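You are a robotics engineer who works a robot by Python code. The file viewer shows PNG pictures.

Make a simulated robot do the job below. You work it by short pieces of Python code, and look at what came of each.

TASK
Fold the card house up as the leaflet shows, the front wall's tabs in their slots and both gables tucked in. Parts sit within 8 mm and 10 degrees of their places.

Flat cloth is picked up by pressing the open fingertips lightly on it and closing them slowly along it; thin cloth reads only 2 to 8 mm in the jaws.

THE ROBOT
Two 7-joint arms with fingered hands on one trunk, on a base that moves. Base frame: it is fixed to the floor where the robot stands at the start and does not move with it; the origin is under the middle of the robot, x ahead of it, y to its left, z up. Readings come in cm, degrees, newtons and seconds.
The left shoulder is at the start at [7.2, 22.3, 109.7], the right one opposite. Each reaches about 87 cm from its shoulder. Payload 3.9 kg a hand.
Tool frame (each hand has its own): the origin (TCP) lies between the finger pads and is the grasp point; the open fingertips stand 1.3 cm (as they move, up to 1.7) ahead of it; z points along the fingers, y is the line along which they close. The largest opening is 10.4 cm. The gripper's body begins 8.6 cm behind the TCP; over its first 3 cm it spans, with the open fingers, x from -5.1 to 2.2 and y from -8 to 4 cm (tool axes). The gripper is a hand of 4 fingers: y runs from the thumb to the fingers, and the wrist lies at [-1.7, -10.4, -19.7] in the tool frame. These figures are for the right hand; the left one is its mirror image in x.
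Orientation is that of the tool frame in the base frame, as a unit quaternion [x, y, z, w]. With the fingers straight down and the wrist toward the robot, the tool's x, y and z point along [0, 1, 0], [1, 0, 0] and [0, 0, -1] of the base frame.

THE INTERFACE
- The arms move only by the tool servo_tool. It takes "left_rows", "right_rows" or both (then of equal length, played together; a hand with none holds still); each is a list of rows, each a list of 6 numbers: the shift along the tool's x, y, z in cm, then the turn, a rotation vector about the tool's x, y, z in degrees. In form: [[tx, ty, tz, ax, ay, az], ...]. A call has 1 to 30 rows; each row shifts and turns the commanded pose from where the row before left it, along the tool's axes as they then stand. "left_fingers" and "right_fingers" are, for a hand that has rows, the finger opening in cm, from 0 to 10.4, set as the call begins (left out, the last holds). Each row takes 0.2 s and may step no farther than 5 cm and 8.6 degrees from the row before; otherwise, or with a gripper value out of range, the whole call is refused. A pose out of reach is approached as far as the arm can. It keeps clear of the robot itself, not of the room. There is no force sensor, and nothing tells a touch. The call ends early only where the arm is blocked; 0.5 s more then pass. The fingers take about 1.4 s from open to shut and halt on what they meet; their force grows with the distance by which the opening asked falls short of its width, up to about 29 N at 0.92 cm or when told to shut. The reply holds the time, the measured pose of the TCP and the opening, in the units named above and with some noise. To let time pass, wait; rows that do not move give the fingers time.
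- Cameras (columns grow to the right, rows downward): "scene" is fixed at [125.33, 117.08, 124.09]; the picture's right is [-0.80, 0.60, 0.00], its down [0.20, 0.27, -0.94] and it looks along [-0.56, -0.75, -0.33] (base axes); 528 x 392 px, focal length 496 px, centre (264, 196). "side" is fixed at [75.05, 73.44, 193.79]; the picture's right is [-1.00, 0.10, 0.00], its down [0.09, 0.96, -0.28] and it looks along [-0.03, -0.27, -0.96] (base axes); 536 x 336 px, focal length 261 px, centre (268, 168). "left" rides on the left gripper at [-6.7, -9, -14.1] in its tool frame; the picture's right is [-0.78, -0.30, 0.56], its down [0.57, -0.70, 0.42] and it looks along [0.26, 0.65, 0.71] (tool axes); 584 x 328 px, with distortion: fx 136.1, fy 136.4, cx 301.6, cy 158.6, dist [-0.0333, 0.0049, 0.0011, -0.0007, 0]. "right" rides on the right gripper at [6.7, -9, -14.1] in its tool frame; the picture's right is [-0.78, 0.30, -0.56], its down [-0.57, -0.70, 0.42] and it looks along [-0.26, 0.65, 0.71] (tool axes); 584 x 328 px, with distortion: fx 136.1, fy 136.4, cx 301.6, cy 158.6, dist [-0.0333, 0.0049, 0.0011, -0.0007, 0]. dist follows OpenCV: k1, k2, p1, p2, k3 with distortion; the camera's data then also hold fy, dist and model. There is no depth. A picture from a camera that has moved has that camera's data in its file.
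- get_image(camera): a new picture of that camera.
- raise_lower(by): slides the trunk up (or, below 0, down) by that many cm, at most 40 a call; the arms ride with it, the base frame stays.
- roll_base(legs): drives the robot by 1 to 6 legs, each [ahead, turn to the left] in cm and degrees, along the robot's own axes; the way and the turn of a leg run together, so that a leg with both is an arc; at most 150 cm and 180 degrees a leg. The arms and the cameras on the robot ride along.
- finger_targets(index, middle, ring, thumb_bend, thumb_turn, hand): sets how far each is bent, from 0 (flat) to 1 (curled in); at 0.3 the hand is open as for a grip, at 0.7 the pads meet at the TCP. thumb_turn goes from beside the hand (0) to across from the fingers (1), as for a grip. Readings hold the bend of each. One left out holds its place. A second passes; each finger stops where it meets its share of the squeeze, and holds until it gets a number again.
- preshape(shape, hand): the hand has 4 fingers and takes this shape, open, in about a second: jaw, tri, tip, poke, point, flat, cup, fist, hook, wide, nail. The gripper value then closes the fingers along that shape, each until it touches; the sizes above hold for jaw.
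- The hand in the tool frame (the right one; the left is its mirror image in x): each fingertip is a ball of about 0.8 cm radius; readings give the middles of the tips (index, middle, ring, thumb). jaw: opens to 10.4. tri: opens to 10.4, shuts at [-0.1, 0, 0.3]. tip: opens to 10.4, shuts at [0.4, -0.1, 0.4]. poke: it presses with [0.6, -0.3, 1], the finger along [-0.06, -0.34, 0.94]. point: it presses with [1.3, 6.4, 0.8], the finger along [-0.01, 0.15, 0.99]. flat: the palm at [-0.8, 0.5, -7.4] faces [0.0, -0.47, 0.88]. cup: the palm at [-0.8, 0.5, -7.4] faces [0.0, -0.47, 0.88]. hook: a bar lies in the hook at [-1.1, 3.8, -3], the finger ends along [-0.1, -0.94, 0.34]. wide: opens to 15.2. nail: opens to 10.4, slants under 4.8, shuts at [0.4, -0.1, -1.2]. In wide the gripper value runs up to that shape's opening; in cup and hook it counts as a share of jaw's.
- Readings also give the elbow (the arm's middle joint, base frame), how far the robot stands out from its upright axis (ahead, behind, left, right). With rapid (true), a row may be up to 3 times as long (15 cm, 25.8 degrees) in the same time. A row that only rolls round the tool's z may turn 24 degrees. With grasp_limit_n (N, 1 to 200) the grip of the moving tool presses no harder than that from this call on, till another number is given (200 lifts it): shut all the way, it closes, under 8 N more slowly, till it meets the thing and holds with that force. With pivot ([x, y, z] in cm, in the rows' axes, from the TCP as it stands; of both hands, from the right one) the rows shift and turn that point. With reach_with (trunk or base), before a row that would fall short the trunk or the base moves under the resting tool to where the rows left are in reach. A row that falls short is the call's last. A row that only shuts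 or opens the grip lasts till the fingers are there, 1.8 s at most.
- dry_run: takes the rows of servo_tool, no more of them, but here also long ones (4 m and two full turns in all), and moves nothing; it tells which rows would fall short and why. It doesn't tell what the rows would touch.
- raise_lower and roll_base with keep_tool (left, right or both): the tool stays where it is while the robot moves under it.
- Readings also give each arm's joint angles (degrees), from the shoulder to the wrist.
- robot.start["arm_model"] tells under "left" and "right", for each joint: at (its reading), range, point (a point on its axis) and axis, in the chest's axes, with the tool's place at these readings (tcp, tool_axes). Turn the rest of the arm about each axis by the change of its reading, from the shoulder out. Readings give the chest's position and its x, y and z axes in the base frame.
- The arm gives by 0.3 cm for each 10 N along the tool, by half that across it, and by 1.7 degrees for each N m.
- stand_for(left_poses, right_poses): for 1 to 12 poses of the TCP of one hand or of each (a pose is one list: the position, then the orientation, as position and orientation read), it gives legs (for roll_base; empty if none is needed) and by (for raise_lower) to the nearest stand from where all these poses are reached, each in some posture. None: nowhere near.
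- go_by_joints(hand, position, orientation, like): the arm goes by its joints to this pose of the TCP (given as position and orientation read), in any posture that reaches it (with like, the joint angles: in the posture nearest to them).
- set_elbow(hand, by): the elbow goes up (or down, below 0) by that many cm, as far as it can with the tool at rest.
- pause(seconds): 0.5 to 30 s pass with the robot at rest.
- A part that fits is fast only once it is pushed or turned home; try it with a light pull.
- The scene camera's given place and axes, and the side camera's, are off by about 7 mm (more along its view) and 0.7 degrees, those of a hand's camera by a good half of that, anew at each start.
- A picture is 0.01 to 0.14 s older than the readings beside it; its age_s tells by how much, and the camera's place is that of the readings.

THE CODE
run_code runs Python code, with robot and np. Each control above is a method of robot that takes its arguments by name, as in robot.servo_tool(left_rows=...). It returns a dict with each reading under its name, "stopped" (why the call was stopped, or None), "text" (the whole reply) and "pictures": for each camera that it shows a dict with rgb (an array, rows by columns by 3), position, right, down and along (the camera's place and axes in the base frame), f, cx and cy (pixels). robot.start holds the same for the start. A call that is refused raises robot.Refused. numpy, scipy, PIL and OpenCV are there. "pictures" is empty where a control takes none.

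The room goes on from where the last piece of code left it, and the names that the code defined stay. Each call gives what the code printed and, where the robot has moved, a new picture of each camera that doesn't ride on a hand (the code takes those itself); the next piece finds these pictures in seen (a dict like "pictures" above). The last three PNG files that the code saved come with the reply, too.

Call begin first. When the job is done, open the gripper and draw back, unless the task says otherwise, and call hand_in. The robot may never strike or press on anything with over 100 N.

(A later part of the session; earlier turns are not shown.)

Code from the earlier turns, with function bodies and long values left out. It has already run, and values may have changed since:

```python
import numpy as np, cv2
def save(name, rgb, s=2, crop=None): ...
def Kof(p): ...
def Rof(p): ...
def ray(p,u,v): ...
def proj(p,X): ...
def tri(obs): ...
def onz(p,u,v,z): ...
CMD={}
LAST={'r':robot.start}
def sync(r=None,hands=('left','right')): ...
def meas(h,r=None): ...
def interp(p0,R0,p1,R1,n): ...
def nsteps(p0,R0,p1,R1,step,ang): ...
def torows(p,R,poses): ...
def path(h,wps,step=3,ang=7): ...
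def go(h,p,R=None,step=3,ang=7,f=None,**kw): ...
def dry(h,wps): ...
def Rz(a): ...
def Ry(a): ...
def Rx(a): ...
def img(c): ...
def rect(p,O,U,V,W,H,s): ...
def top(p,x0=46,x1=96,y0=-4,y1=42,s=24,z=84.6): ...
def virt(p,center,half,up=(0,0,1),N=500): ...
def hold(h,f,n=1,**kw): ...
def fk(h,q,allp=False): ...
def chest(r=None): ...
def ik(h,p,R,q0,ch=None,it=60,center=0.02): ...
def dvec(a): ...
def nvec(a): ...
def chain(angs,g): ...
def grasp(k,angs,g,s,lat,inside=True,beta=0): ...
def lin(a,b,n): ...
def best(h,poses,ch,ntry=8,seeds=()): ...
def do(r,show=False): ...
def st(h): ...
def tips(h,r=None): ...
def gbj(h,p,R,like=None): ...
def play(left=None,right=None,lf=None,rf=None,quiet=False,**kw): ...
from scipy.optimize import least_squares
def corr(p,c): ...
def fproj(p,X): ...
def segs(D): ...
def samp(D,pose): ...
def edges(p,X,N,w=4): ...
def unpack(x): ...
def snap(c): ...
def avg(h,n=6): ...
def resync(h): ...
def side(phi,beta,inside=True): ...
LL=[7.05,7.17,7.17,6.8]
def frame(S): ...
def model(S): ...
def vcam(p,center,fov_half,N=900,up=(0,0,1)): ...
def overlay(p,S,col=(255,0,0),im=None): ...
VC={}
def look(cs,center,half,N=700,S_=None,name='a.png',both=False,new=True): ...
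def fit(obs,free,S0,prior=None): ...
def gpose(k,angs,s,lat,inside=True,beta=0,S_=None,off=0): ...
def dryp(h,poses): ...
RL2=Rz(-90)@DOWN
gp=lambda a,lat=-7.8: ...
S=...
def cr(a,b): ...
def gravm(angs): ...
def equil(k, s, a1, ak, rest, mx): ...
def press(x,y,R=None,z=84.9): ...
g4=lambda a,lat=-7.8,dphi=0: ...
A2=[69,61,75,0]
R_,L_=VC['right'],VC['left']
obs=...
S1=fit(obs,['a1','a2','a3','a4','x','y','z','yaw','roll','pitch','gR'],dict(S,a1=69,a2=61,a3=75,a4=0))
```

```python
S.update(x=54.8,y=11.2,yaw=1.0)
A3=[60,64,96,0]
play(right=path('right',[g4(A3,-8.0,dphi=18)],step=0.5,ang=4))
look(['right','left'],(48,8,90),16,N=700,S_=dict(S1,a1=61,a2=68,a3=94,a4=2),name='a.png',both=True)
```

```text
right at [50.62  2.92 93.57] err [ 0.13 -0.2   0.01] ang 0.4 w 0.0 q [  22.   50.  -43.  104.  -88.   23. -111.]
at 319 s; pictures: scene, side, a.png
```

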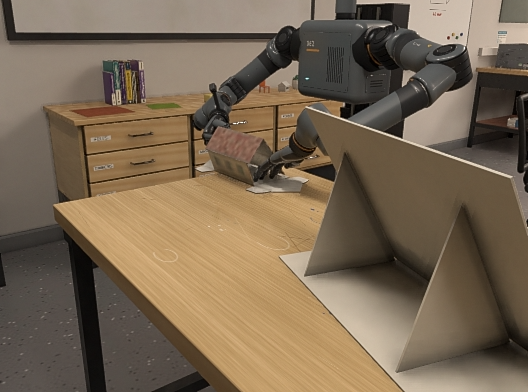

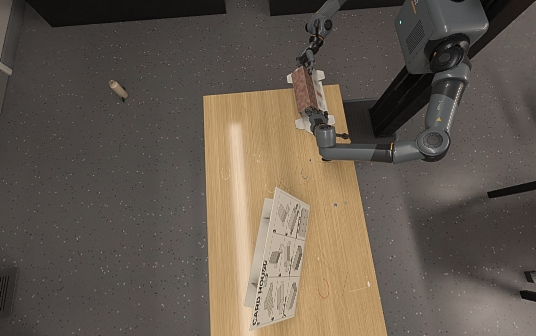

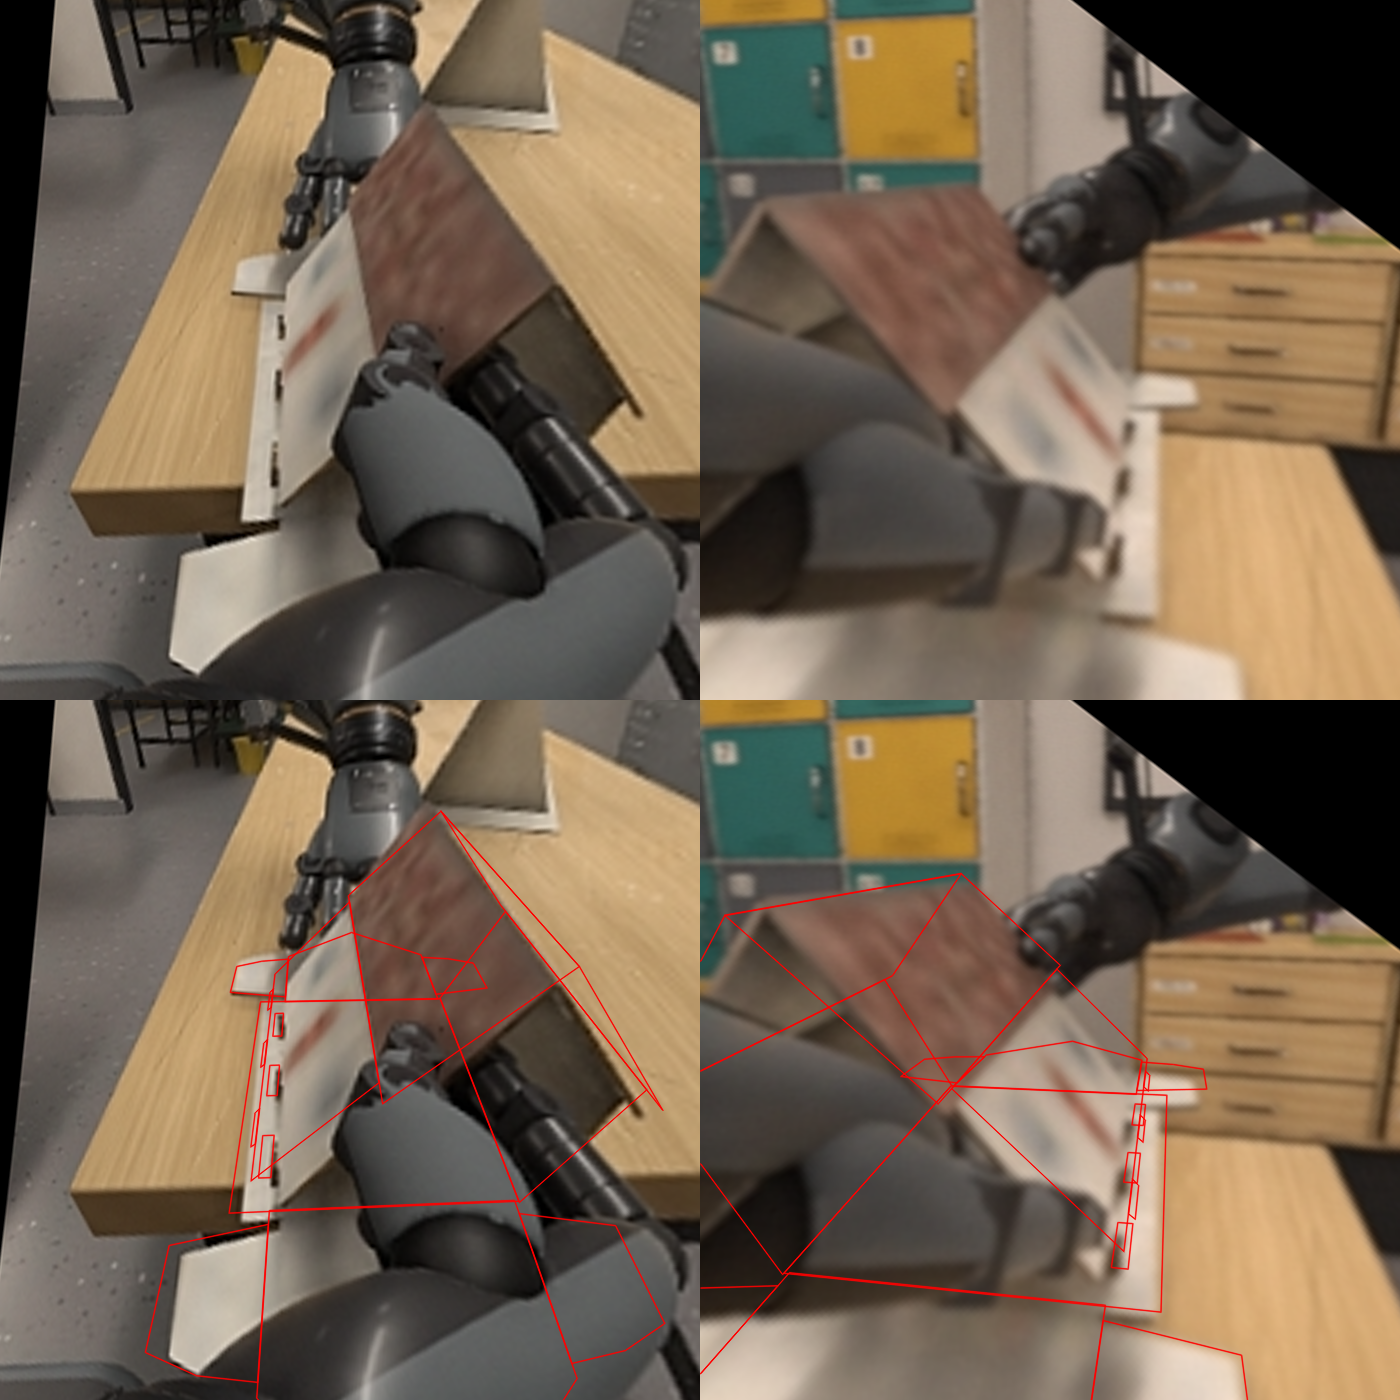

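```python
R_,L_=VC['right'],VC['left']
obs=[(R_,'r10R',641,413),(R_,'r11R',556,285),(R_,'r11L',425,103),(R_,'r21L',348,203),(R_,'fw1R',281,503),(R_,'fw1L',286,287),(R_,'flnR',242,521),(R_,'fRnb',181,553),(R_,'fRnc',169,657),(R_,'fLnb',232,293),
(L_,'r11L',70,203),(L_,'r11R',280,187),(L_,'r21R',352,287),(L_,'r21L',248,415),(L_,'fw1L',397,577),(L_,'flnL',458,615),(L_,'flnR',460,412)]
S1=fit(obs,['a1','a2','a3','a4','x','y','z','yaw','roll','pitch','gR'],dict(S,a1=62,a2=68,a3=95,a4=0))
pt,_=model(S1); print(pt['fw1L'],pt['fw1R'],pt['flnL'],pt['flnR'])
look(['right','left'],(48,8,90),16,N=700,S_=S1,name='a.png')
```

```text
{'a1': 68.4, 'a2': 61.47, 'a3': 102.73, 'a4': -0.61, 'x': 55.0, 'y': 11.37, 'z': 85.25, 'yaw': 2.65, 'roll': 0.17, 'pitch': 0.12, 'gR': 0.91} res [0.1  0.07 0.05 0.08 0.18 0.01 0.07 0.15 0.13 0.1  0.22 0.36 0.21 0.17
 0.19 0.07 0.09]
[44.07 19.44 86.3 ] [44.87  2.32 86.25] [42.37 19.29 85.3 ] [43.16  2.31 85.25]
at 319 s; pictures: a.png
```

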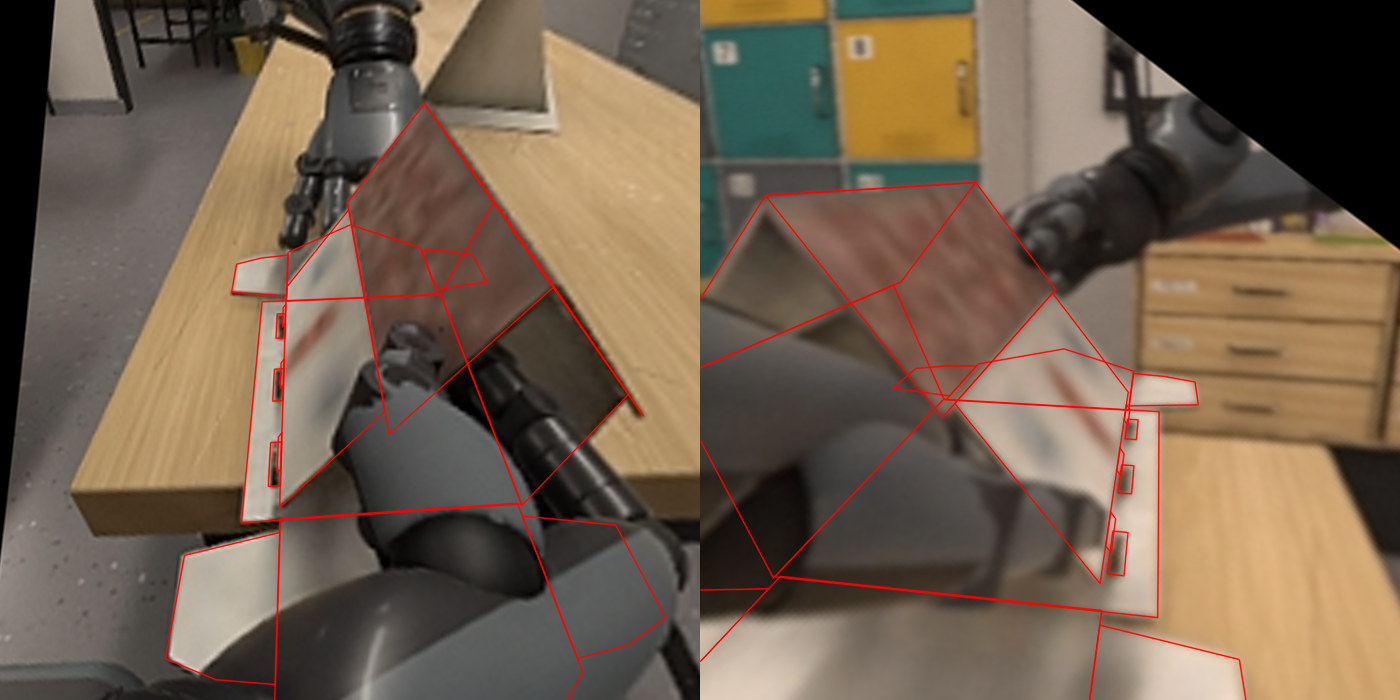

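```python
p,R=CMD['right']
play(right=path('right',[(p+[0.95,0,0.15],Ry(-2)@R)],step=0.3))
look(['right','left'],(48,8,90),16,N=700,S_=dict(S1,a1=64.5,a2=61,a3=108),name='b.png')
S.update(x=55.0,y=11.3,yaw=2.6)
A4=[88,50,76,0]
play(right=path('right',[g4(A4,-8.0,dphi=2)],step=0.5,ang=4))
hold('right',5); do(robot.pause(seconds=1))
go('right',CMD['right'][0]+[0,-5,0],step=2)
look(['right','left'],(47,8,90),16,N=700,S_=dict(S,a1=90,a2=50,a3=76),name='a.png',both=True)
```

```text
right at [51.6   3.01 93.76] err [ 0.16 -0.11  0.05] ang 0.3 w 0.0 q [  22.   48.  -43.  102.  -87.   23. -114.]
right at [46.24  2.77 93.75] err [ 0.26 -0.11 -0.04] ang 0.0 w 0.0 q [ 25.  56. -46. 109. -86.  35. -88.]
right at [46.14 -1.97 93.9 ] err [0.16 0.15 0.11] ang 0.2 w 4.96 q [ 18.  61. -40. 110. -77.  37. -99.]
at 327 s; pictures: scene, side, b.png, a.png
```

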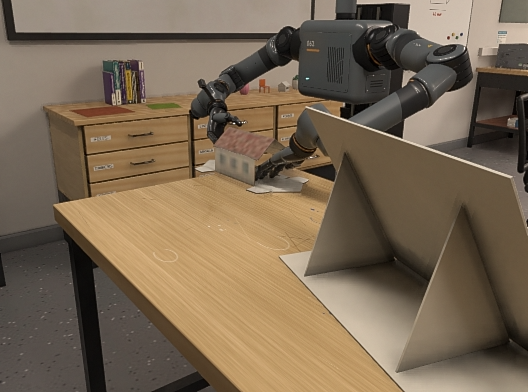

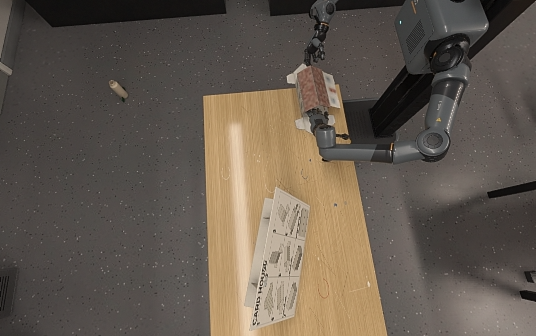

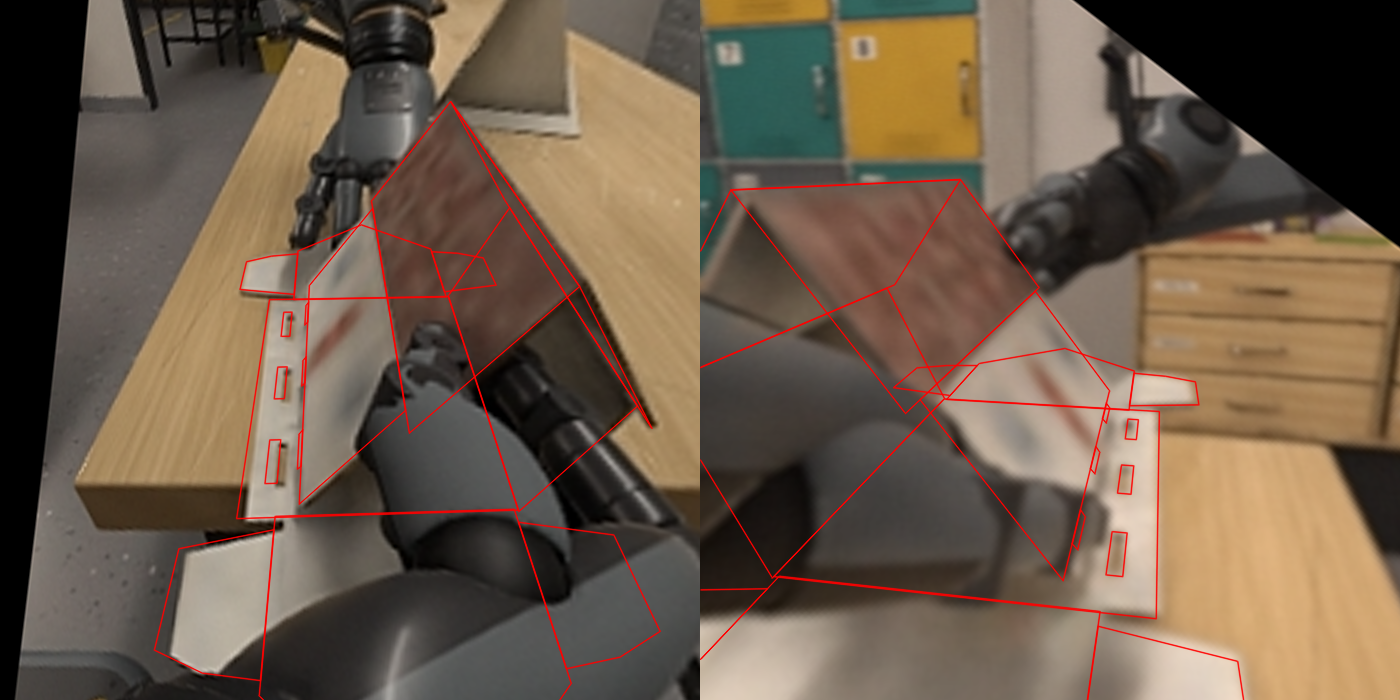

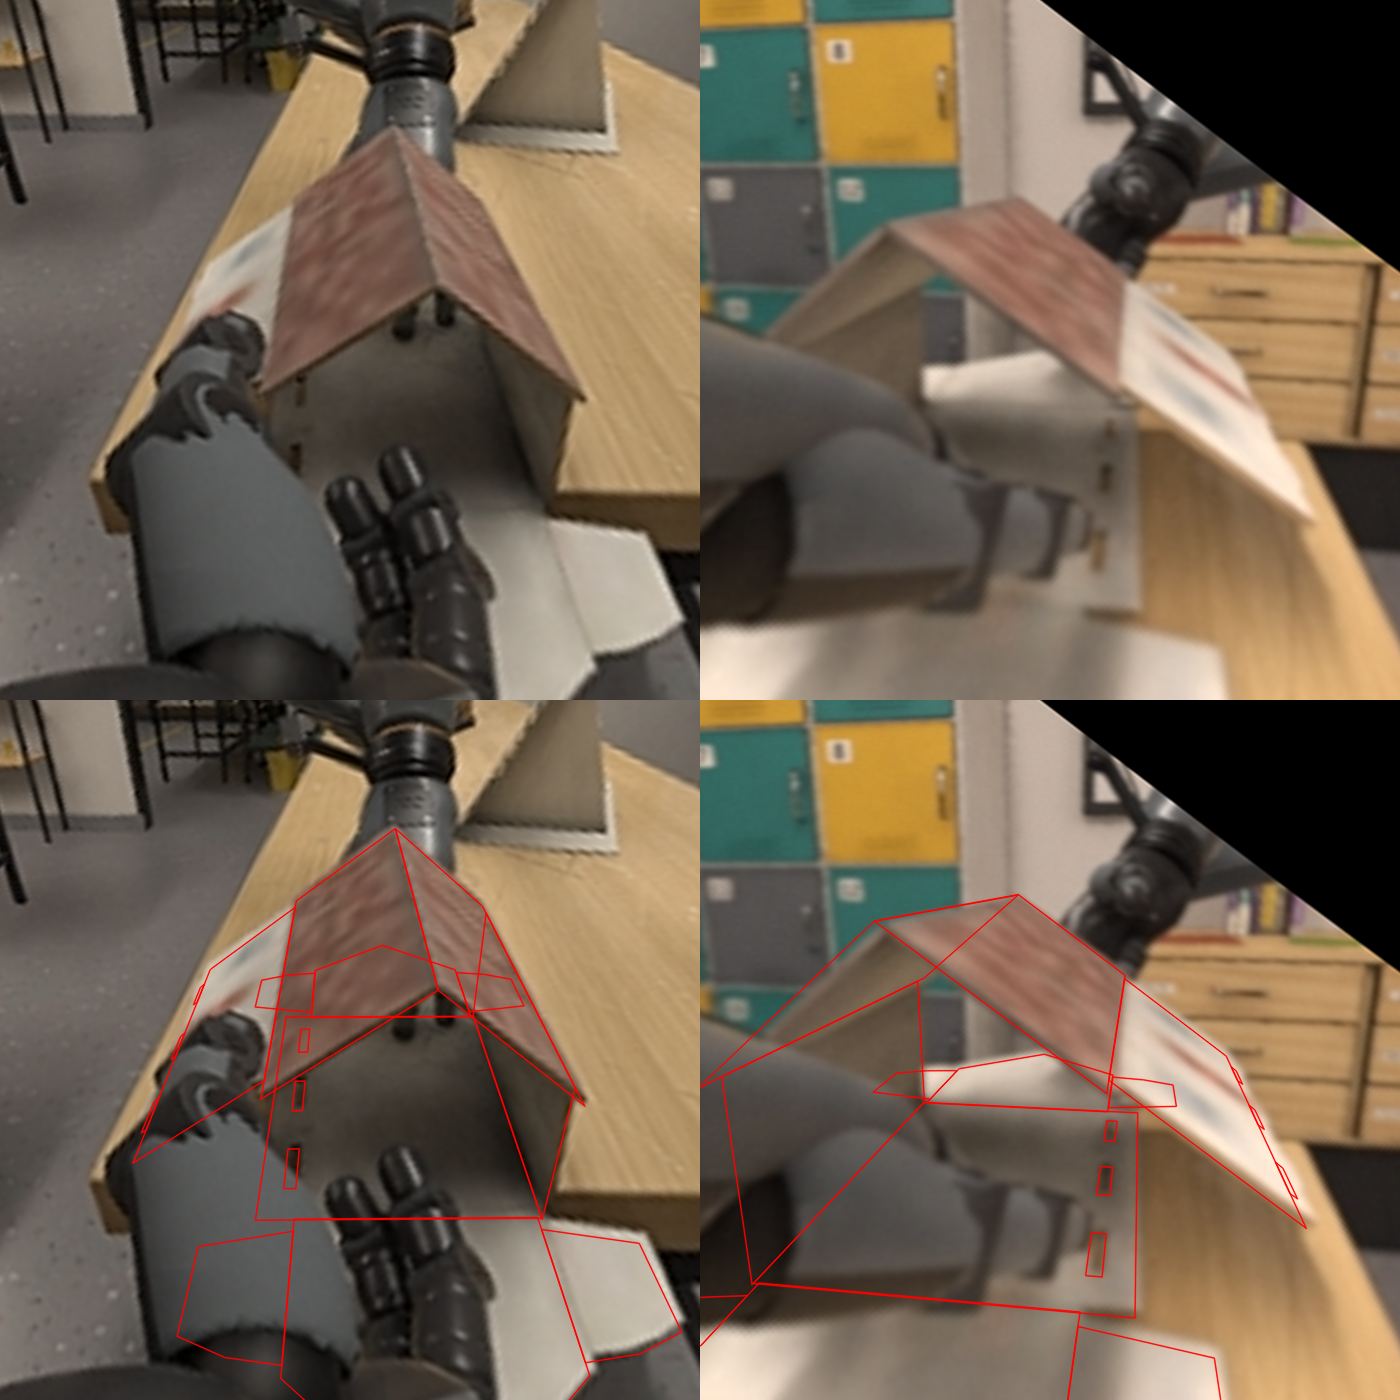

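```python
R_,L_=VC['right'],VC['left']
obs=[(R_,'r10R',585,399),(R_,'r11R',438,288),(R_,'r11L',394,128),(R_,'r21L',291,205),(R_,'r21R',262,393),(R_,'fw1L',205,266),(R_,'fRfb',645,533),(R_,'fRfc',684,620),(R_,'gRf1',594,672),
(L_,'r11L',188,228),(L_,'r11R',318,199),(L_,'r21R',427,280),(L_,'r21L',421,402),(L_,'fw1L',613,523),(L_,'flnL',441,611)]
S=fit(obs,['a1','a2','a3','a4','x','y','yaw','gR'],dict(S,a1=90,a2=50,a3=75,a4=0))
def equil3(s,a1,a4,rest,mx,M=0):
    def f(x):
        a=[a1,x[2],x[3],a4]; H,ph=chain(a,dict(x1=0,yc=0,zh=0,L=LL)); Pp=H[3]+s*dvec(ph[3]); F=np.array([x[0],0,x[1]]); g=gravm(a)
        return [cr(Pp-H[i],F)+M+g[i]-(a[i]-0.68*max(mx[i],a[i]))-5*np.tanh((a[i]-rest[i])/3) for i in range(4)]
    s_=least_squares(f,[3,0,rest[1],rest[2]]); a=[a1,*s_.x[2:],a4]; H,ph=chain(a,dict(x1=0,yc=0,zh=0,L=LL))
    return np.round(a,0),s_.x[:2].round(1),'P',(H[3]+s*dvec(ph[3]))[[0,2]].round(1),'tip',(H[4]+.3*dvec(ph[3]))[[0,2]].round(1),'dir',round(ph[3])
for s in [3.5,4.8]:
  for M in [0,10]:
    for a1 in [80,70,60]: print(s,M,equil3(s,a1,68,[91,50,73,0],[133,74,107,0],M))
```

```text
{'a1': 90.61, 'a2': 50.72, 'a3': 74.55, 'a4': -1.42, 'x': 55.05, 'y': 11.57, 'yaw': 3.46, 'gR': -0.56} res [0.07 0.08 0.25 0.2  0.22 0.16 0.23 0.11 0.14 0.15 0.13 0.21 0.12 0.21
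 0.28]
3.5 0 (array([ 80.,  50., 137.,  68.]), array([3.4, 7.2]), 'P', array([-0.6,  3.8]), 'tip', array([2.7, 2.3]), 'dir', 335)
3.5 0 (array([ 70.,  49., 130.,  68.]), array([5.1, 6. ]), 'P', array([-1.1,  3.8]), 'tip', array([1.5, 1.4]), 'dir', 317)
3.5 0 (array([ 60.,  47., 123.,  68.]), array([6.5, 4.4]), 'P', array([-1.5,  4.4]), 'tip', array([0.2, 1.2]), 'dir', 298)
3.5 10 (array([ 80.,  53., 106.,  68.]), array([3.6, 3.5]), 'P', array([-5.2,  3.2]), 'tip', array([-2.9,  0.3]), 'dir', 308)
3.5 10 (array([70., 49., 99., 68.]), array([4.2, 3. ]), 'P', array([-5.7,  5. ]), 'tip', array([-4.6,  1.6]), 'dir', 287)
3.5 10 (array([60., 45., 95., 68.]), array([4.9, 2.3]), 'P', array([-5.2,  7.1]), 'tip', array([-5.4,  3.5]), 'dir', 268)
4.8 0 (array([ 80.,  53., 119.,  68.]), array([3.7, 4.4]), 'P', array([-2.3,  2.3]), 'tip', array([-0.5,  0.8]), 'dir', 319)
4.8 0 (array([ 70.,  51., 107.,  68.]), array([4.8, 3.2]), 'P', array([-4. ,  3.2]), 'tip', array([-3. ,  1.1]), 'dir', 296)
4.8 0 (array([ 60.,  47., 101.,  68.]), array([5.4, 2.4]), 'P', array([-4.4,  4.8]), 'tip', array([-4.1,  2.5]), 'dir', 276)
4.8 10 (array([80., 50., 93., 68.]), array([2.6, 3.2]), 'P', array([-6.9,  3. ]), 'tip', array([-6.1,  0.9]), 'dir', 291)
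4.8 10 (array([70., 47., 88., 68.]), array([3.3, 3. ]), 'P', array([-7. ,  5.2]), 'tip', array([-6.9,  2.9]), 'dir', 273)
4.8 10 (array([60., 42., 85., 68.]), array([4.2, 2.3]), 'P', array([-6.3,  7.6]), 'tip', array([-6.9,  5.4]), 'dir', 255)
at 327 s; pictures: none, as the robot has not moved
```

```python
def W(u,v,w=0,S_=None):
    o,R=frame(S_ or S); return o+R@np.array([u,v,w],float)
S.update(z=85.03,roll=0,pitch=0)
go('left',CMD['left'][0]+[0,1.5,1.8],step=0.7); resync('left')
q=W(-5.0,9.1); press(q[0],q[1],Rz(S['yaw'])@RL2)
a=[S['a1'],S['a2'],S['a3'],S['a4']]
def g5(a,lat=-6.9,dphi=0,s=4.0,beta=28):
    p,R=gpose(3,a,s,lat,False,beta,off=0.15); o,Rf=frame(S); return p,Rf@Ry(-dphi)@Rf.T@R
dryp('right',[g5(a,-14),g5(a)]+[g5(q,dphi=15*i/10) for i,q in enumerate(lin(a,[62,46,98,68],10))]+[g5([90,49.5,81,49.5])])
play(right=path('right',[(CMD['right'][0]+[0,-3,0],None),g5(a,-14)]),rf=4); resync('right')
look(['right','left'],(46,8,90),16,N=700,S_=S,name='a.png')
```

```text
left at [48.48 27.99 85.53] err [0.   0.26 0.08] ang 0.4 w 3.7 q [ 43.  82. -66.  88. -50.  60.  86.]
left at [47.98 28.55 84.18] err [ 0.1  -0.24  0.53] ang 1.8 w 3.7 q [ 39.  83. -65.  89. -47.  57.  85.]
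[[47.06 19.92 85.93]
 [49.72 18.87 85.77]
 [52.37 20.06 86.21]
 [44.28 22.9  89.07]] [0.09, 0.05, 0.08, 0.74, 0.0]
every row is in reach
right at [41.38 -3.27 89.99] err [0.15 0.02 0.02] ang 0.2 w 4.08 q [  26.   62.  -45.  107.  -78.   55. -109.]
at 341 s; pictures: scene, side, a.png
```

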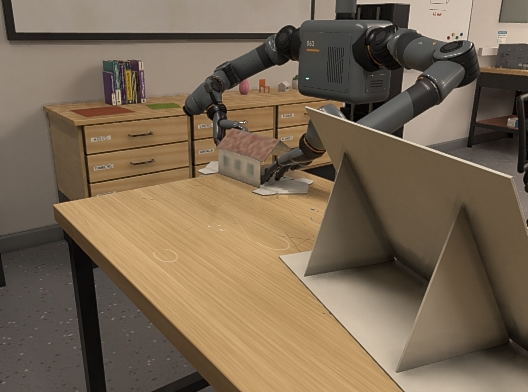

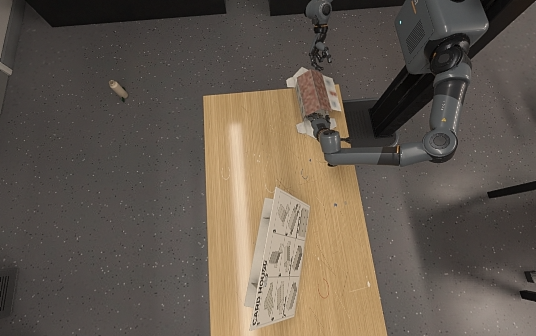

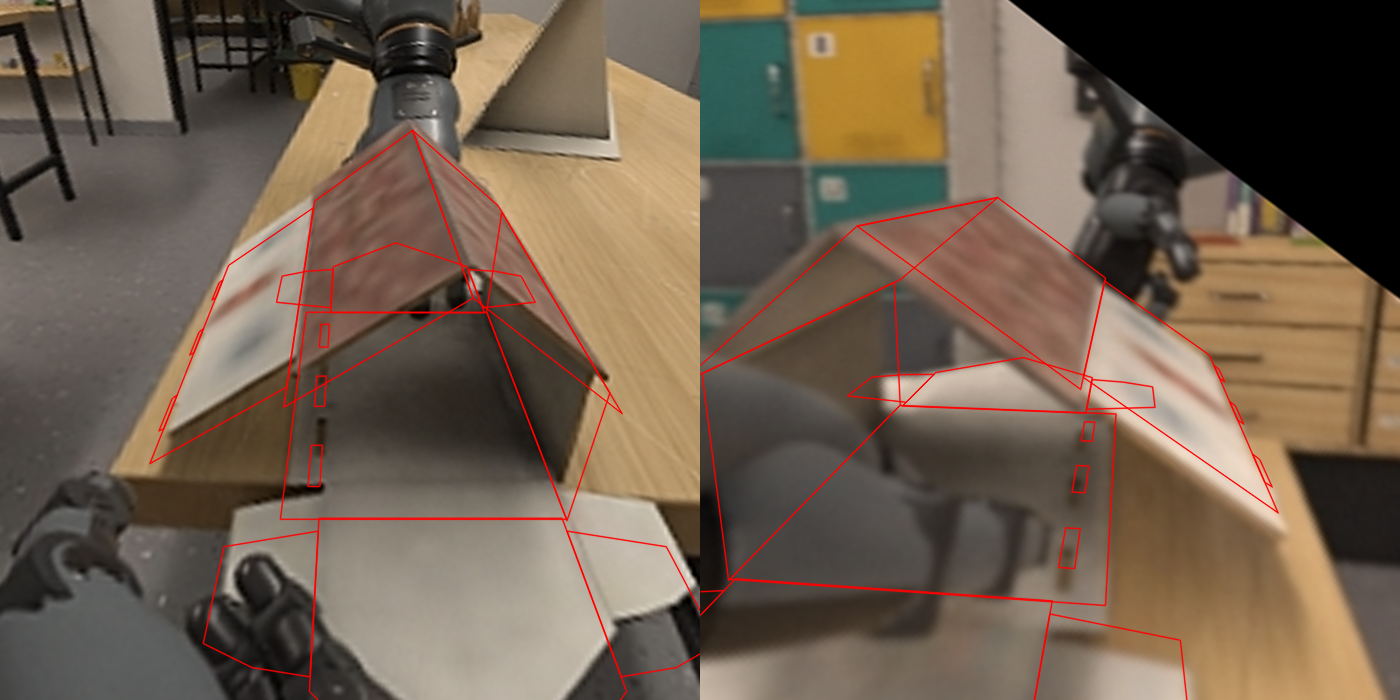

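```python
R_,L_=VC['right'],VC['left']
obs=[(R_,'r10R',607,379),(R_,'r11R',467,268),(R_,'r11L',411,121),(R_,'r21L',311,195),(R_,'fw1R',170,435),(R_,'fw1L',232,254),(R_,'fRfb',655,503),(R_,'fRfc',692,594),(R_,'fRnb',233,510),(R_,'bw0R',563,484),
(L_,'r11L',138,228),(L_,'r11R',286,197),(L_,'r21R',402,277),(L_,'r21L',385,406),(L_,'fw1L',586,535),(L_,'flnL',406,632)]
S=fit(obs,['a1','a2','a3','a4','x','y','yaw','gR'],S)
go('left',CMD['left'][0]+[0,0,2.2],step=0.7); resync('left')
q=W(-5.0,9.1); press(q[0],q[1],Rz(S['yaw'])@RL2)
a=[S['a1'],S['a2'],S['a3'],S['a4']]
play(right=path('right',[g5(a,-12)]))
look(['right','left'],(46,9,90),16,N=700,S_=S,name='a.png')
```

```text
{'a1': 91.27, 'a2': 49.34, 'a3': 74.65, 'a4': 0.77, 'x': 55.02, 'y': 13.42, 'yaw': 4.55, 'gR': -1.63} res [0.02 0.12 0.21 0.34 0.11 0.06 0.29 0.2  0.26 0.21 0.12 0.01 0.17 0.06
 0.2  0.22]
left at [48.05 28.67 85.72] err [ 0.17 -0.12 -0.14] ang 0.3 w 3.65 q [ 41.  84. -65.  91. -48.  58.  88.]
left at [47.52 30.4  84.32] err [-0.   -0.1   0.66] ang 1.6 w 3.66 q [ 37.  85. -64.  89. -45.  57.  83.]
[[46.76 21.27 86.49]
 [49.5  20.39 86.26]
 [52.06 22.13 85.8 ]
 [43.95 24.74 88.96]] [0.02, 0.02, 0.08, 0.73, 0.0]
right at [41.31  0.28 89.96] err [-0.01 -0.01 -0.06] ang 0.6 w 4.07 q [  29.   57.  -48.  106.  -82.   54. -106.]
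at 350 s; pictures: scene, side, a.png
```

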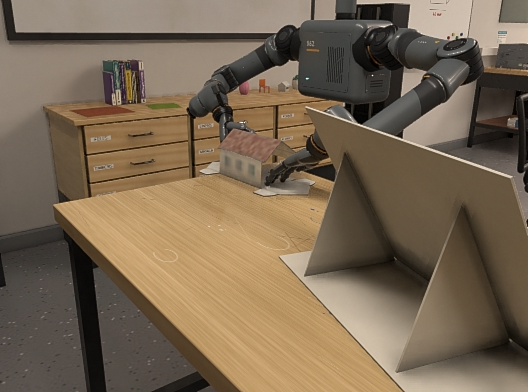

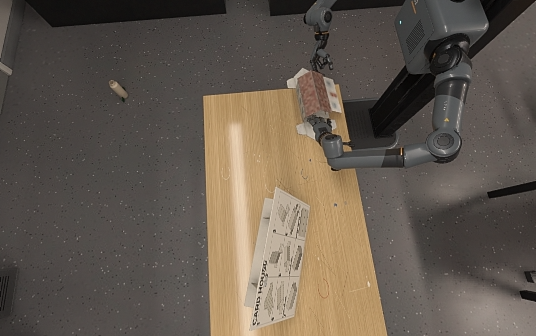

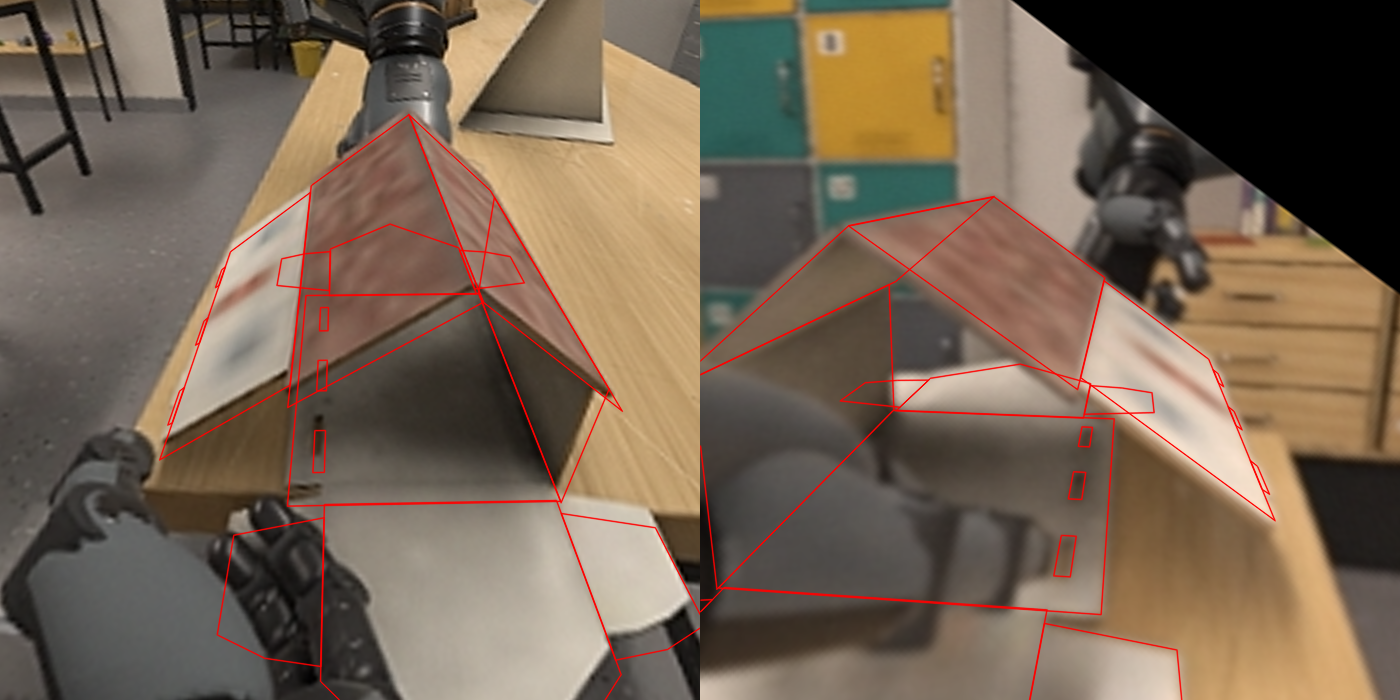

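```python
S.update(y=13.9)
play(right=path('right',[g5(a)],step=1.2))
r=hold('right',0,grasp_limit_n=26); print(tips('right'))
for a4,a1 in [(20,84),(45,74),(68,64)]: print(equil3(4.0,a1,a4,[91,50,73,0],[133,74,107,0],6))
B1=[76,48,86,42]
play(right=path('right',[g5(B1,dphi=16)],step=0.5,ang=4))
look(['right','left'],(48,10,90),14,N=700,S_=dict(S,a1=76,a2=48,a3=86,a4=42),name='a.png',both=True)
```

```text
right at [40.7   5.87 89.91] err [-0.21  0.01 -0.11] ang 0.3 w 4.07 q [ 35.  50. -52. 105. -90.  53. -97.]
[[41.37  6.6  89.83]
 [40.03  5.68 88.9 ]
 [41.06 -0.69 90.49]
 [40.25  6.03 90.53]]
(array([84., 52., 85., 20.]), array([2.2, 1.3]), 'P', array([-11.8,   3.9]), 'tip', array([-13.4,   1.2]), 'dir', 240)
(array([74., 51., 95., 45.]), array([3.6, 2.1]), 'P', array([-8.1,  4.2]), 'tip', array([-8.4,  1.1]), 'dir', 264)
(array([ 64.,  48., 100.,  68.]), array([4.9, 2.7]), 'P', array([-5. ,  5.3]), 'tip', array([-4.5,  2.2]), 'dir', 280)
right at [45.71  6.33 90.29] err [-0.28  0.07 -0.09] ang 0.5 w 0.0 q [  28.   52.  -50.  113. -126.   21. -106.]
at 357 s; pictures: scene, side, a.png
```

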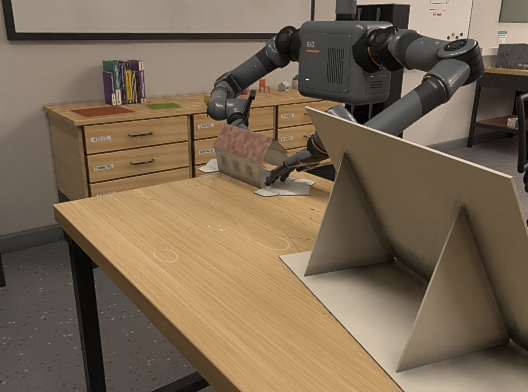

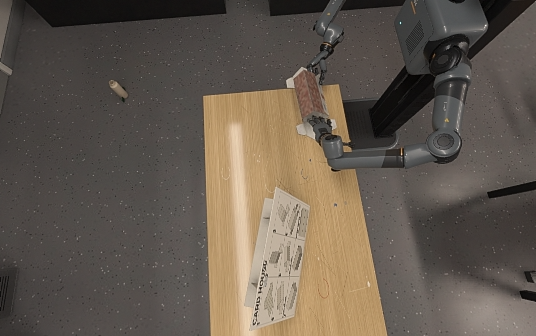

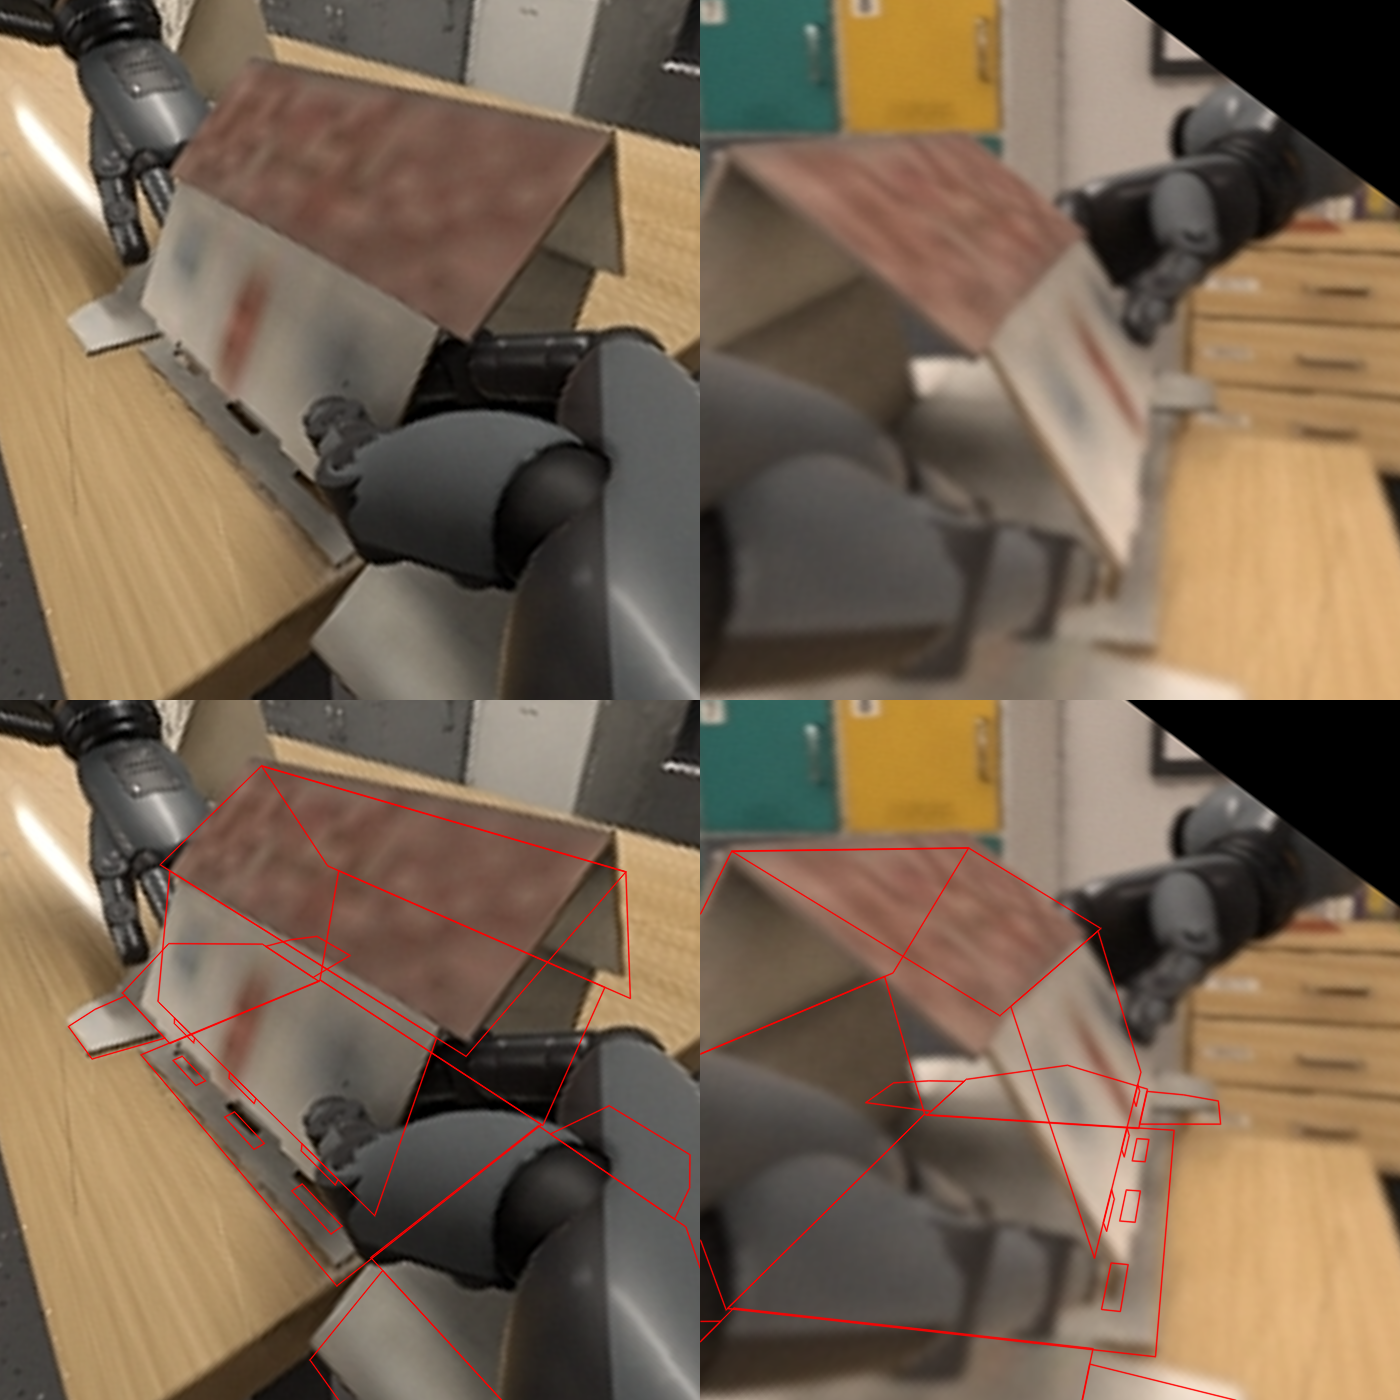

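```python
R_,L_=VC['right'],VC['left']
obs=[(R_,'r11R',614,133),(R_,'r10R',624,274),(R_,'r21R',470,340),(R_,'r11L',250,58),(R_,'r21L',172,175),(R_,'fw1L',141,303),(R_,'flnL',138,347),(R_,'flnR',336,567),(R_,'fLnb',88,354),(R_,'fRnb',312,640),
(L_,'r11L',30,152),(L_,'r11R',270,138),(L_,'r21R',386,240),(L_,'r21L',278,360),(L_,'fw1L',424,572),(L_,'flnL',452,650)]
S1=fit(obs,['a1','a2','a3','a4','x','y','z','yaw','roll','pitch','gR','gL'],dict(S,a1=74,a2=50,a3=95,a4=22))
print(LAST['r']['right_fingertips'],tips('right'),tips('left'))
o,Rf=frame(S1); print((tips('right')-o)@Rf); pt,_=model(S1); print([(pt[k]-o)@Rf for k in['fw0R','fw1R']])
```

```text
{'a1': 76.94, 'a2': 48.59, 'a3': 94.77, 'a4': 19.18, 'x': 55.11, 'y': 14.23, 'z': 85.56, 'yaw': 5.0, 'roll': -1.42, 'pitch': 0.06, 'gR': -5.32, 'gL': -3.85} res [0.24 0.04 0.25 0.06 0.16 0.23 0.02 0.02 0.09 0.08 0.26 0.34 0.17 0.16
 0.05 0.03]
[[0.67, 0.82, 0.41], [-1.12, -0.02, 0.32], [-2.99, -0.44, -6.35], [0.2, -0.99, 0.17]] [[46.48  7.08 90.66]
 [45.67  6.08 89.15]
 [45.89 -0.69 90.66]
 [44.71  6.49 90.43]] [[46.79 21.78 86.33]
 [49.45 20.78 86.03]
 [51.9  22.3  86.01]
 [43.92 24.73 89.3 ]]
[[ -9.22  -6.5    4.93]
 [-10.12  -7.38   3.4 ]
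 [-10.49 -14.18   4.73]
 [-11.04  -6.92   4.68]]
[array([-8.04, -8.57,  8.07]), array([-11.5 ,  -8.57,   2.21])]
at 357 s; pictures: none, as the robot has not moved
```

```python
S.update(x=55.1,y=14.1,yaw=5.0)
B0=[88,50,76,14]
play(right=path('right',[g5(B0,dphi=0)],step=0.6,ang=5))
hold('right',4.5)
play(right=path('right',[g5(B0,-13.5)],step=1.5))
do(robot.preshape(shape='tip',hand='right')); hold('right',0); r=do(robot.pause(seconds=0.5)); print(r['right_fingertips']); hold('right',4); r=do(robot.pause(seconds=0.5)); print(r['right_fingertips'])
look(['right','left'],(47,10,90),14,N=700,S_=dict(S,a1=88,a2=50,a3=76,a4=14),name='a.png',both=True)
for a4,a1 in [(30,80),(50,72),(65,68),(65,62)]: print(equil3(5.6,a1,a4,[91,50,73,0],[133,74,107,0],3))
```

```text
right at [42.07  6.   89.78] err [-0.09 -0.04 -0.01] ang 0.6 w 0.0 q [  35.   52.  -53.  108.  -95.   44. -100.]
right at [42.84 -0.57 89.69] err [ 0.1  -0.04 -0.1 ] ang 0.4 w 4.44 q [  28.   61.  -48.  108.  -85.   45. -113.]
[[0.61, -0.81, -0.06], [-1.06, -0.17, -5.22], [-2.96, -0.74, -5.94], [-0.55, 0.33, -0.12]]
[[0.87, 2.65, 0.41], [-1.05, -0.43, -4.62], [-2.94, -0.7, -5.42], [-0.02, -2.95, 0.3]]
(array([80., 51., 89., 30.]), array([2.7, 1.6]), 'P', array([-10.9,   2.4]), 'tip', array([-11.4,   1. ]), 'dir', 250)
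(array([72., 49., 92., 50.]), array([3.5, 2.3]), 'P', array([-8.2,  3.4]), 'tip', array([-8.4,  1.9]), 'dir', 263)
(array([68., 48., 93., 65.]), array([3.9, 2.7]), 'P', array([-6.4,  4. ]), 'tip', array([-6.3,  2.5]), 'dir', 274)
(array([62., 45., 91., 65.]), array([4.4, 2.3]), 'P', array([-6.3,  5.3]), 'tip', array([-6.5,  3.8]), 'dir', 263)
at 371 s; pictures: scene, side, a.png
```

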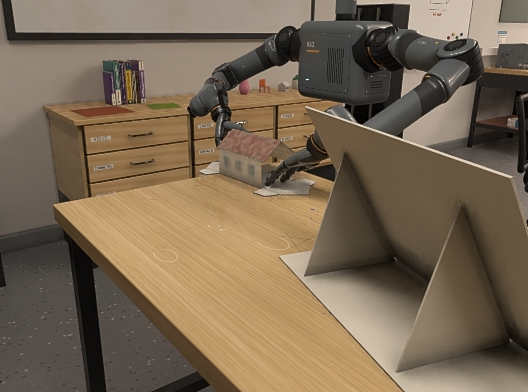

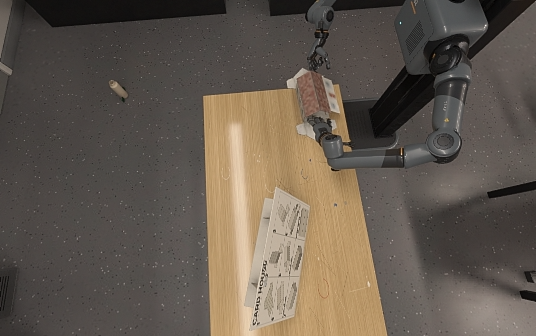

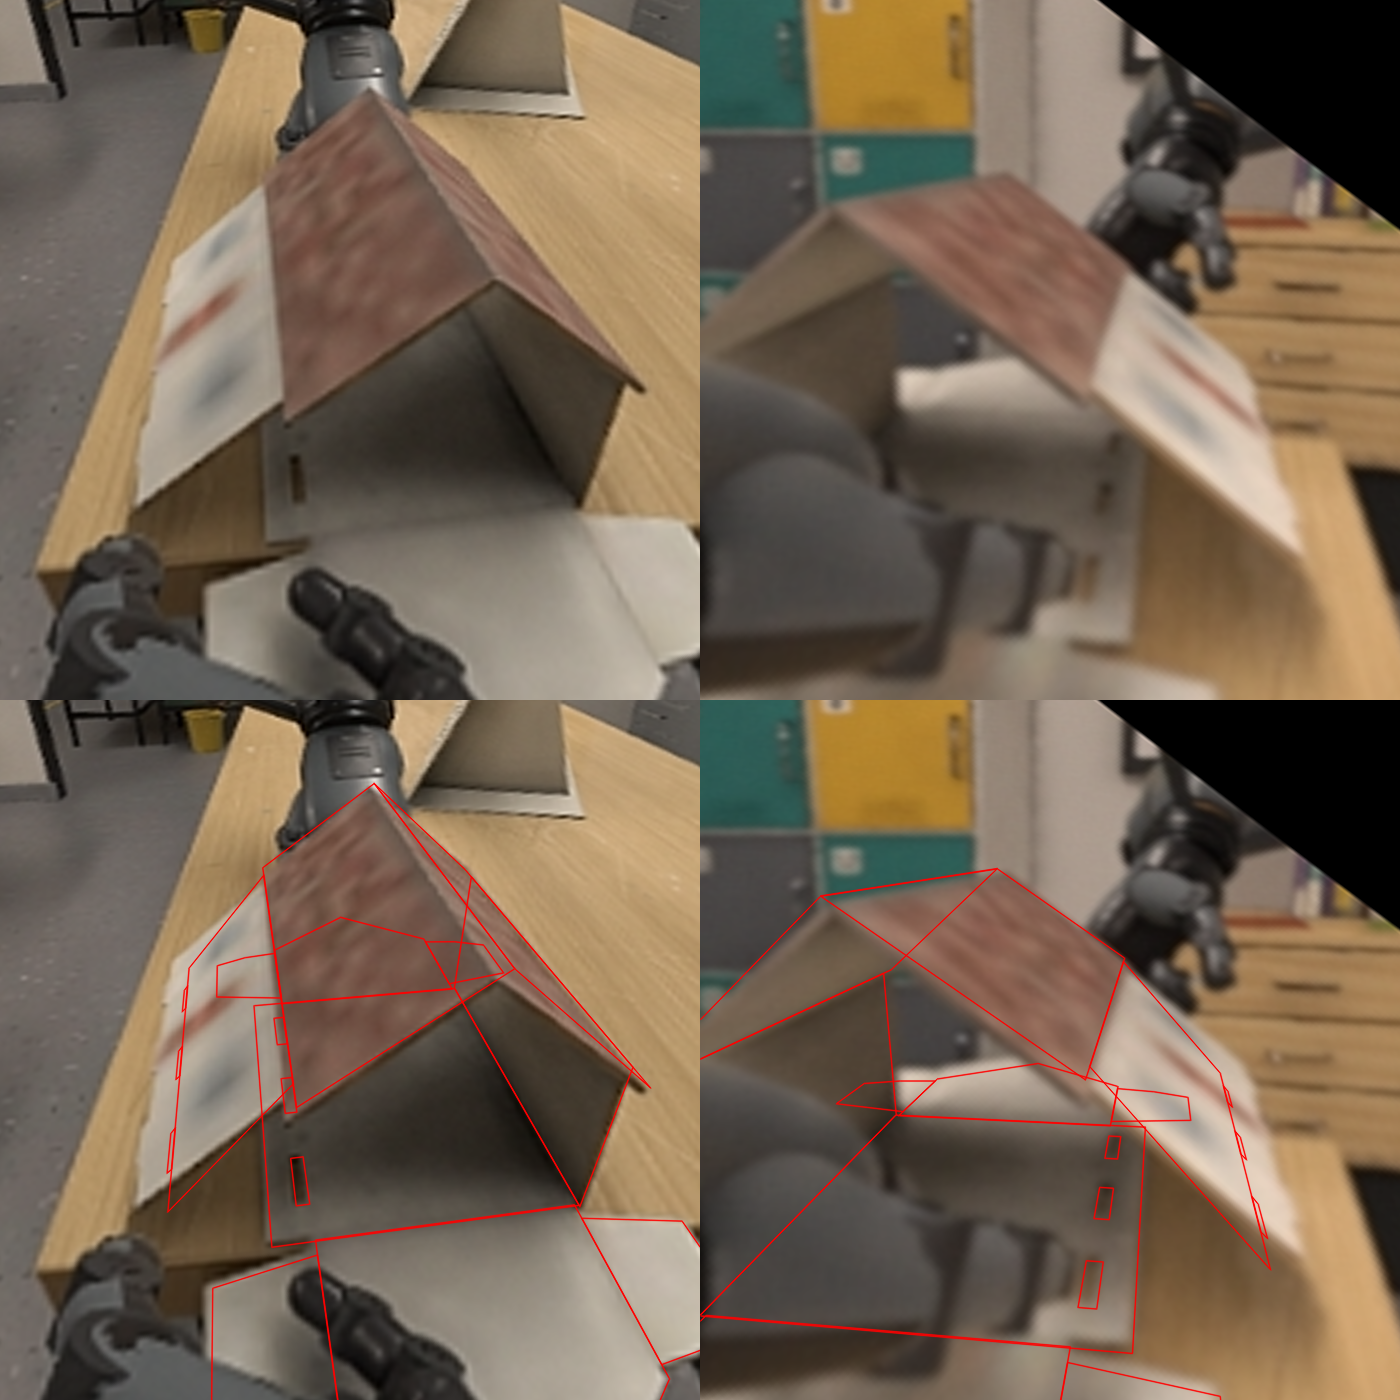

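```python
R_,L_=VC['right'],VC['left']
obs=[(R_,'r11R',497,281),(R_,'r10R',645,389),(R_,'r21R',287,421),(R_,'r11L',372,89),(R_,'r21L',263,186),(R_,'fw1L',172,263),(R_,'fw1R',133,510),(R_,'flnR',267,541),(R_,'fRnb',204,586),(R_,'bw0R',580,507),
(L_,'r11L',132,208),(L_,'r11R',305,174),(L_,'r21R',425,272),(L_,'r21L',385,400),(L_,'fw1L',604,558),(L_,'flnL',432,643)]
S=fit(obs,['a1','a2','a3','a4','x','y','yaw'],dict(S,a4=2,gR=0))
a=[S['a1'],S['a2'],S['a3'],S['a4']]
g6=lambda a,lat=-6.8,dphi=0: g5(a,lat,dphi,5.6,25)
play(right=path('right',[g6(a,-12,-12),g6(a,-6.8,-12)],step=1.2))
r=hold('right',0,grasp_limit_n=16); print(r['right_fingertips'],tips('right'))
look(['right','left'],(47,10,90),14,N=700,S_=S,name='b.png')
play(right=path('right',[g6([80,48,82,22],dphi=-5),g6([72,47,88,48],dphi=0)],step=0.5,ang=4))
look(['right','left'],(48,10,90),14,N=700,S_=dict(S,a1=72,a2=47,a3=88,a4=48),name='a.png',both=True)
```

```text
{'a1': 88.13, 'a2': 52.87, 'a3': 76.61, 'a4': -0.77, 'x': 55.05, 'y': 13.96, 'yaw': 4.39} res [0.03 0.08 0.18 0.13 0.36 0.02 0.06 0.23 0.12 0.14 0.01 0.06 0.11 0.15
 0.1  0.24]
right at [40.12  6.21 88.67] err [-0.08  0.21 -0.07] ang 0.4 w 3.99 q [ 36.  49. -56. 102. -83.  54. -93.]
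[[0.66, -0.07, 0.2], [-1.03, -0.42, -4.79], [-3.05, -0.78, -5.47], [-0.04, -1.26, 0.31]] [[40.43  6.64 89.02]
 [41.23  1.46 89.59]
 [39.8  -0.14 89.26]
 [39.33  6.36 89.81]]
right at [46.51  6.54 89.28] err [-0.1   0.05 -0.02] ang 0.3 w 0.01 q [  31.   51.  -53.  107. -110.   23. -109.]
at 379 s; pictures: scene, side, b.png, a.png
```

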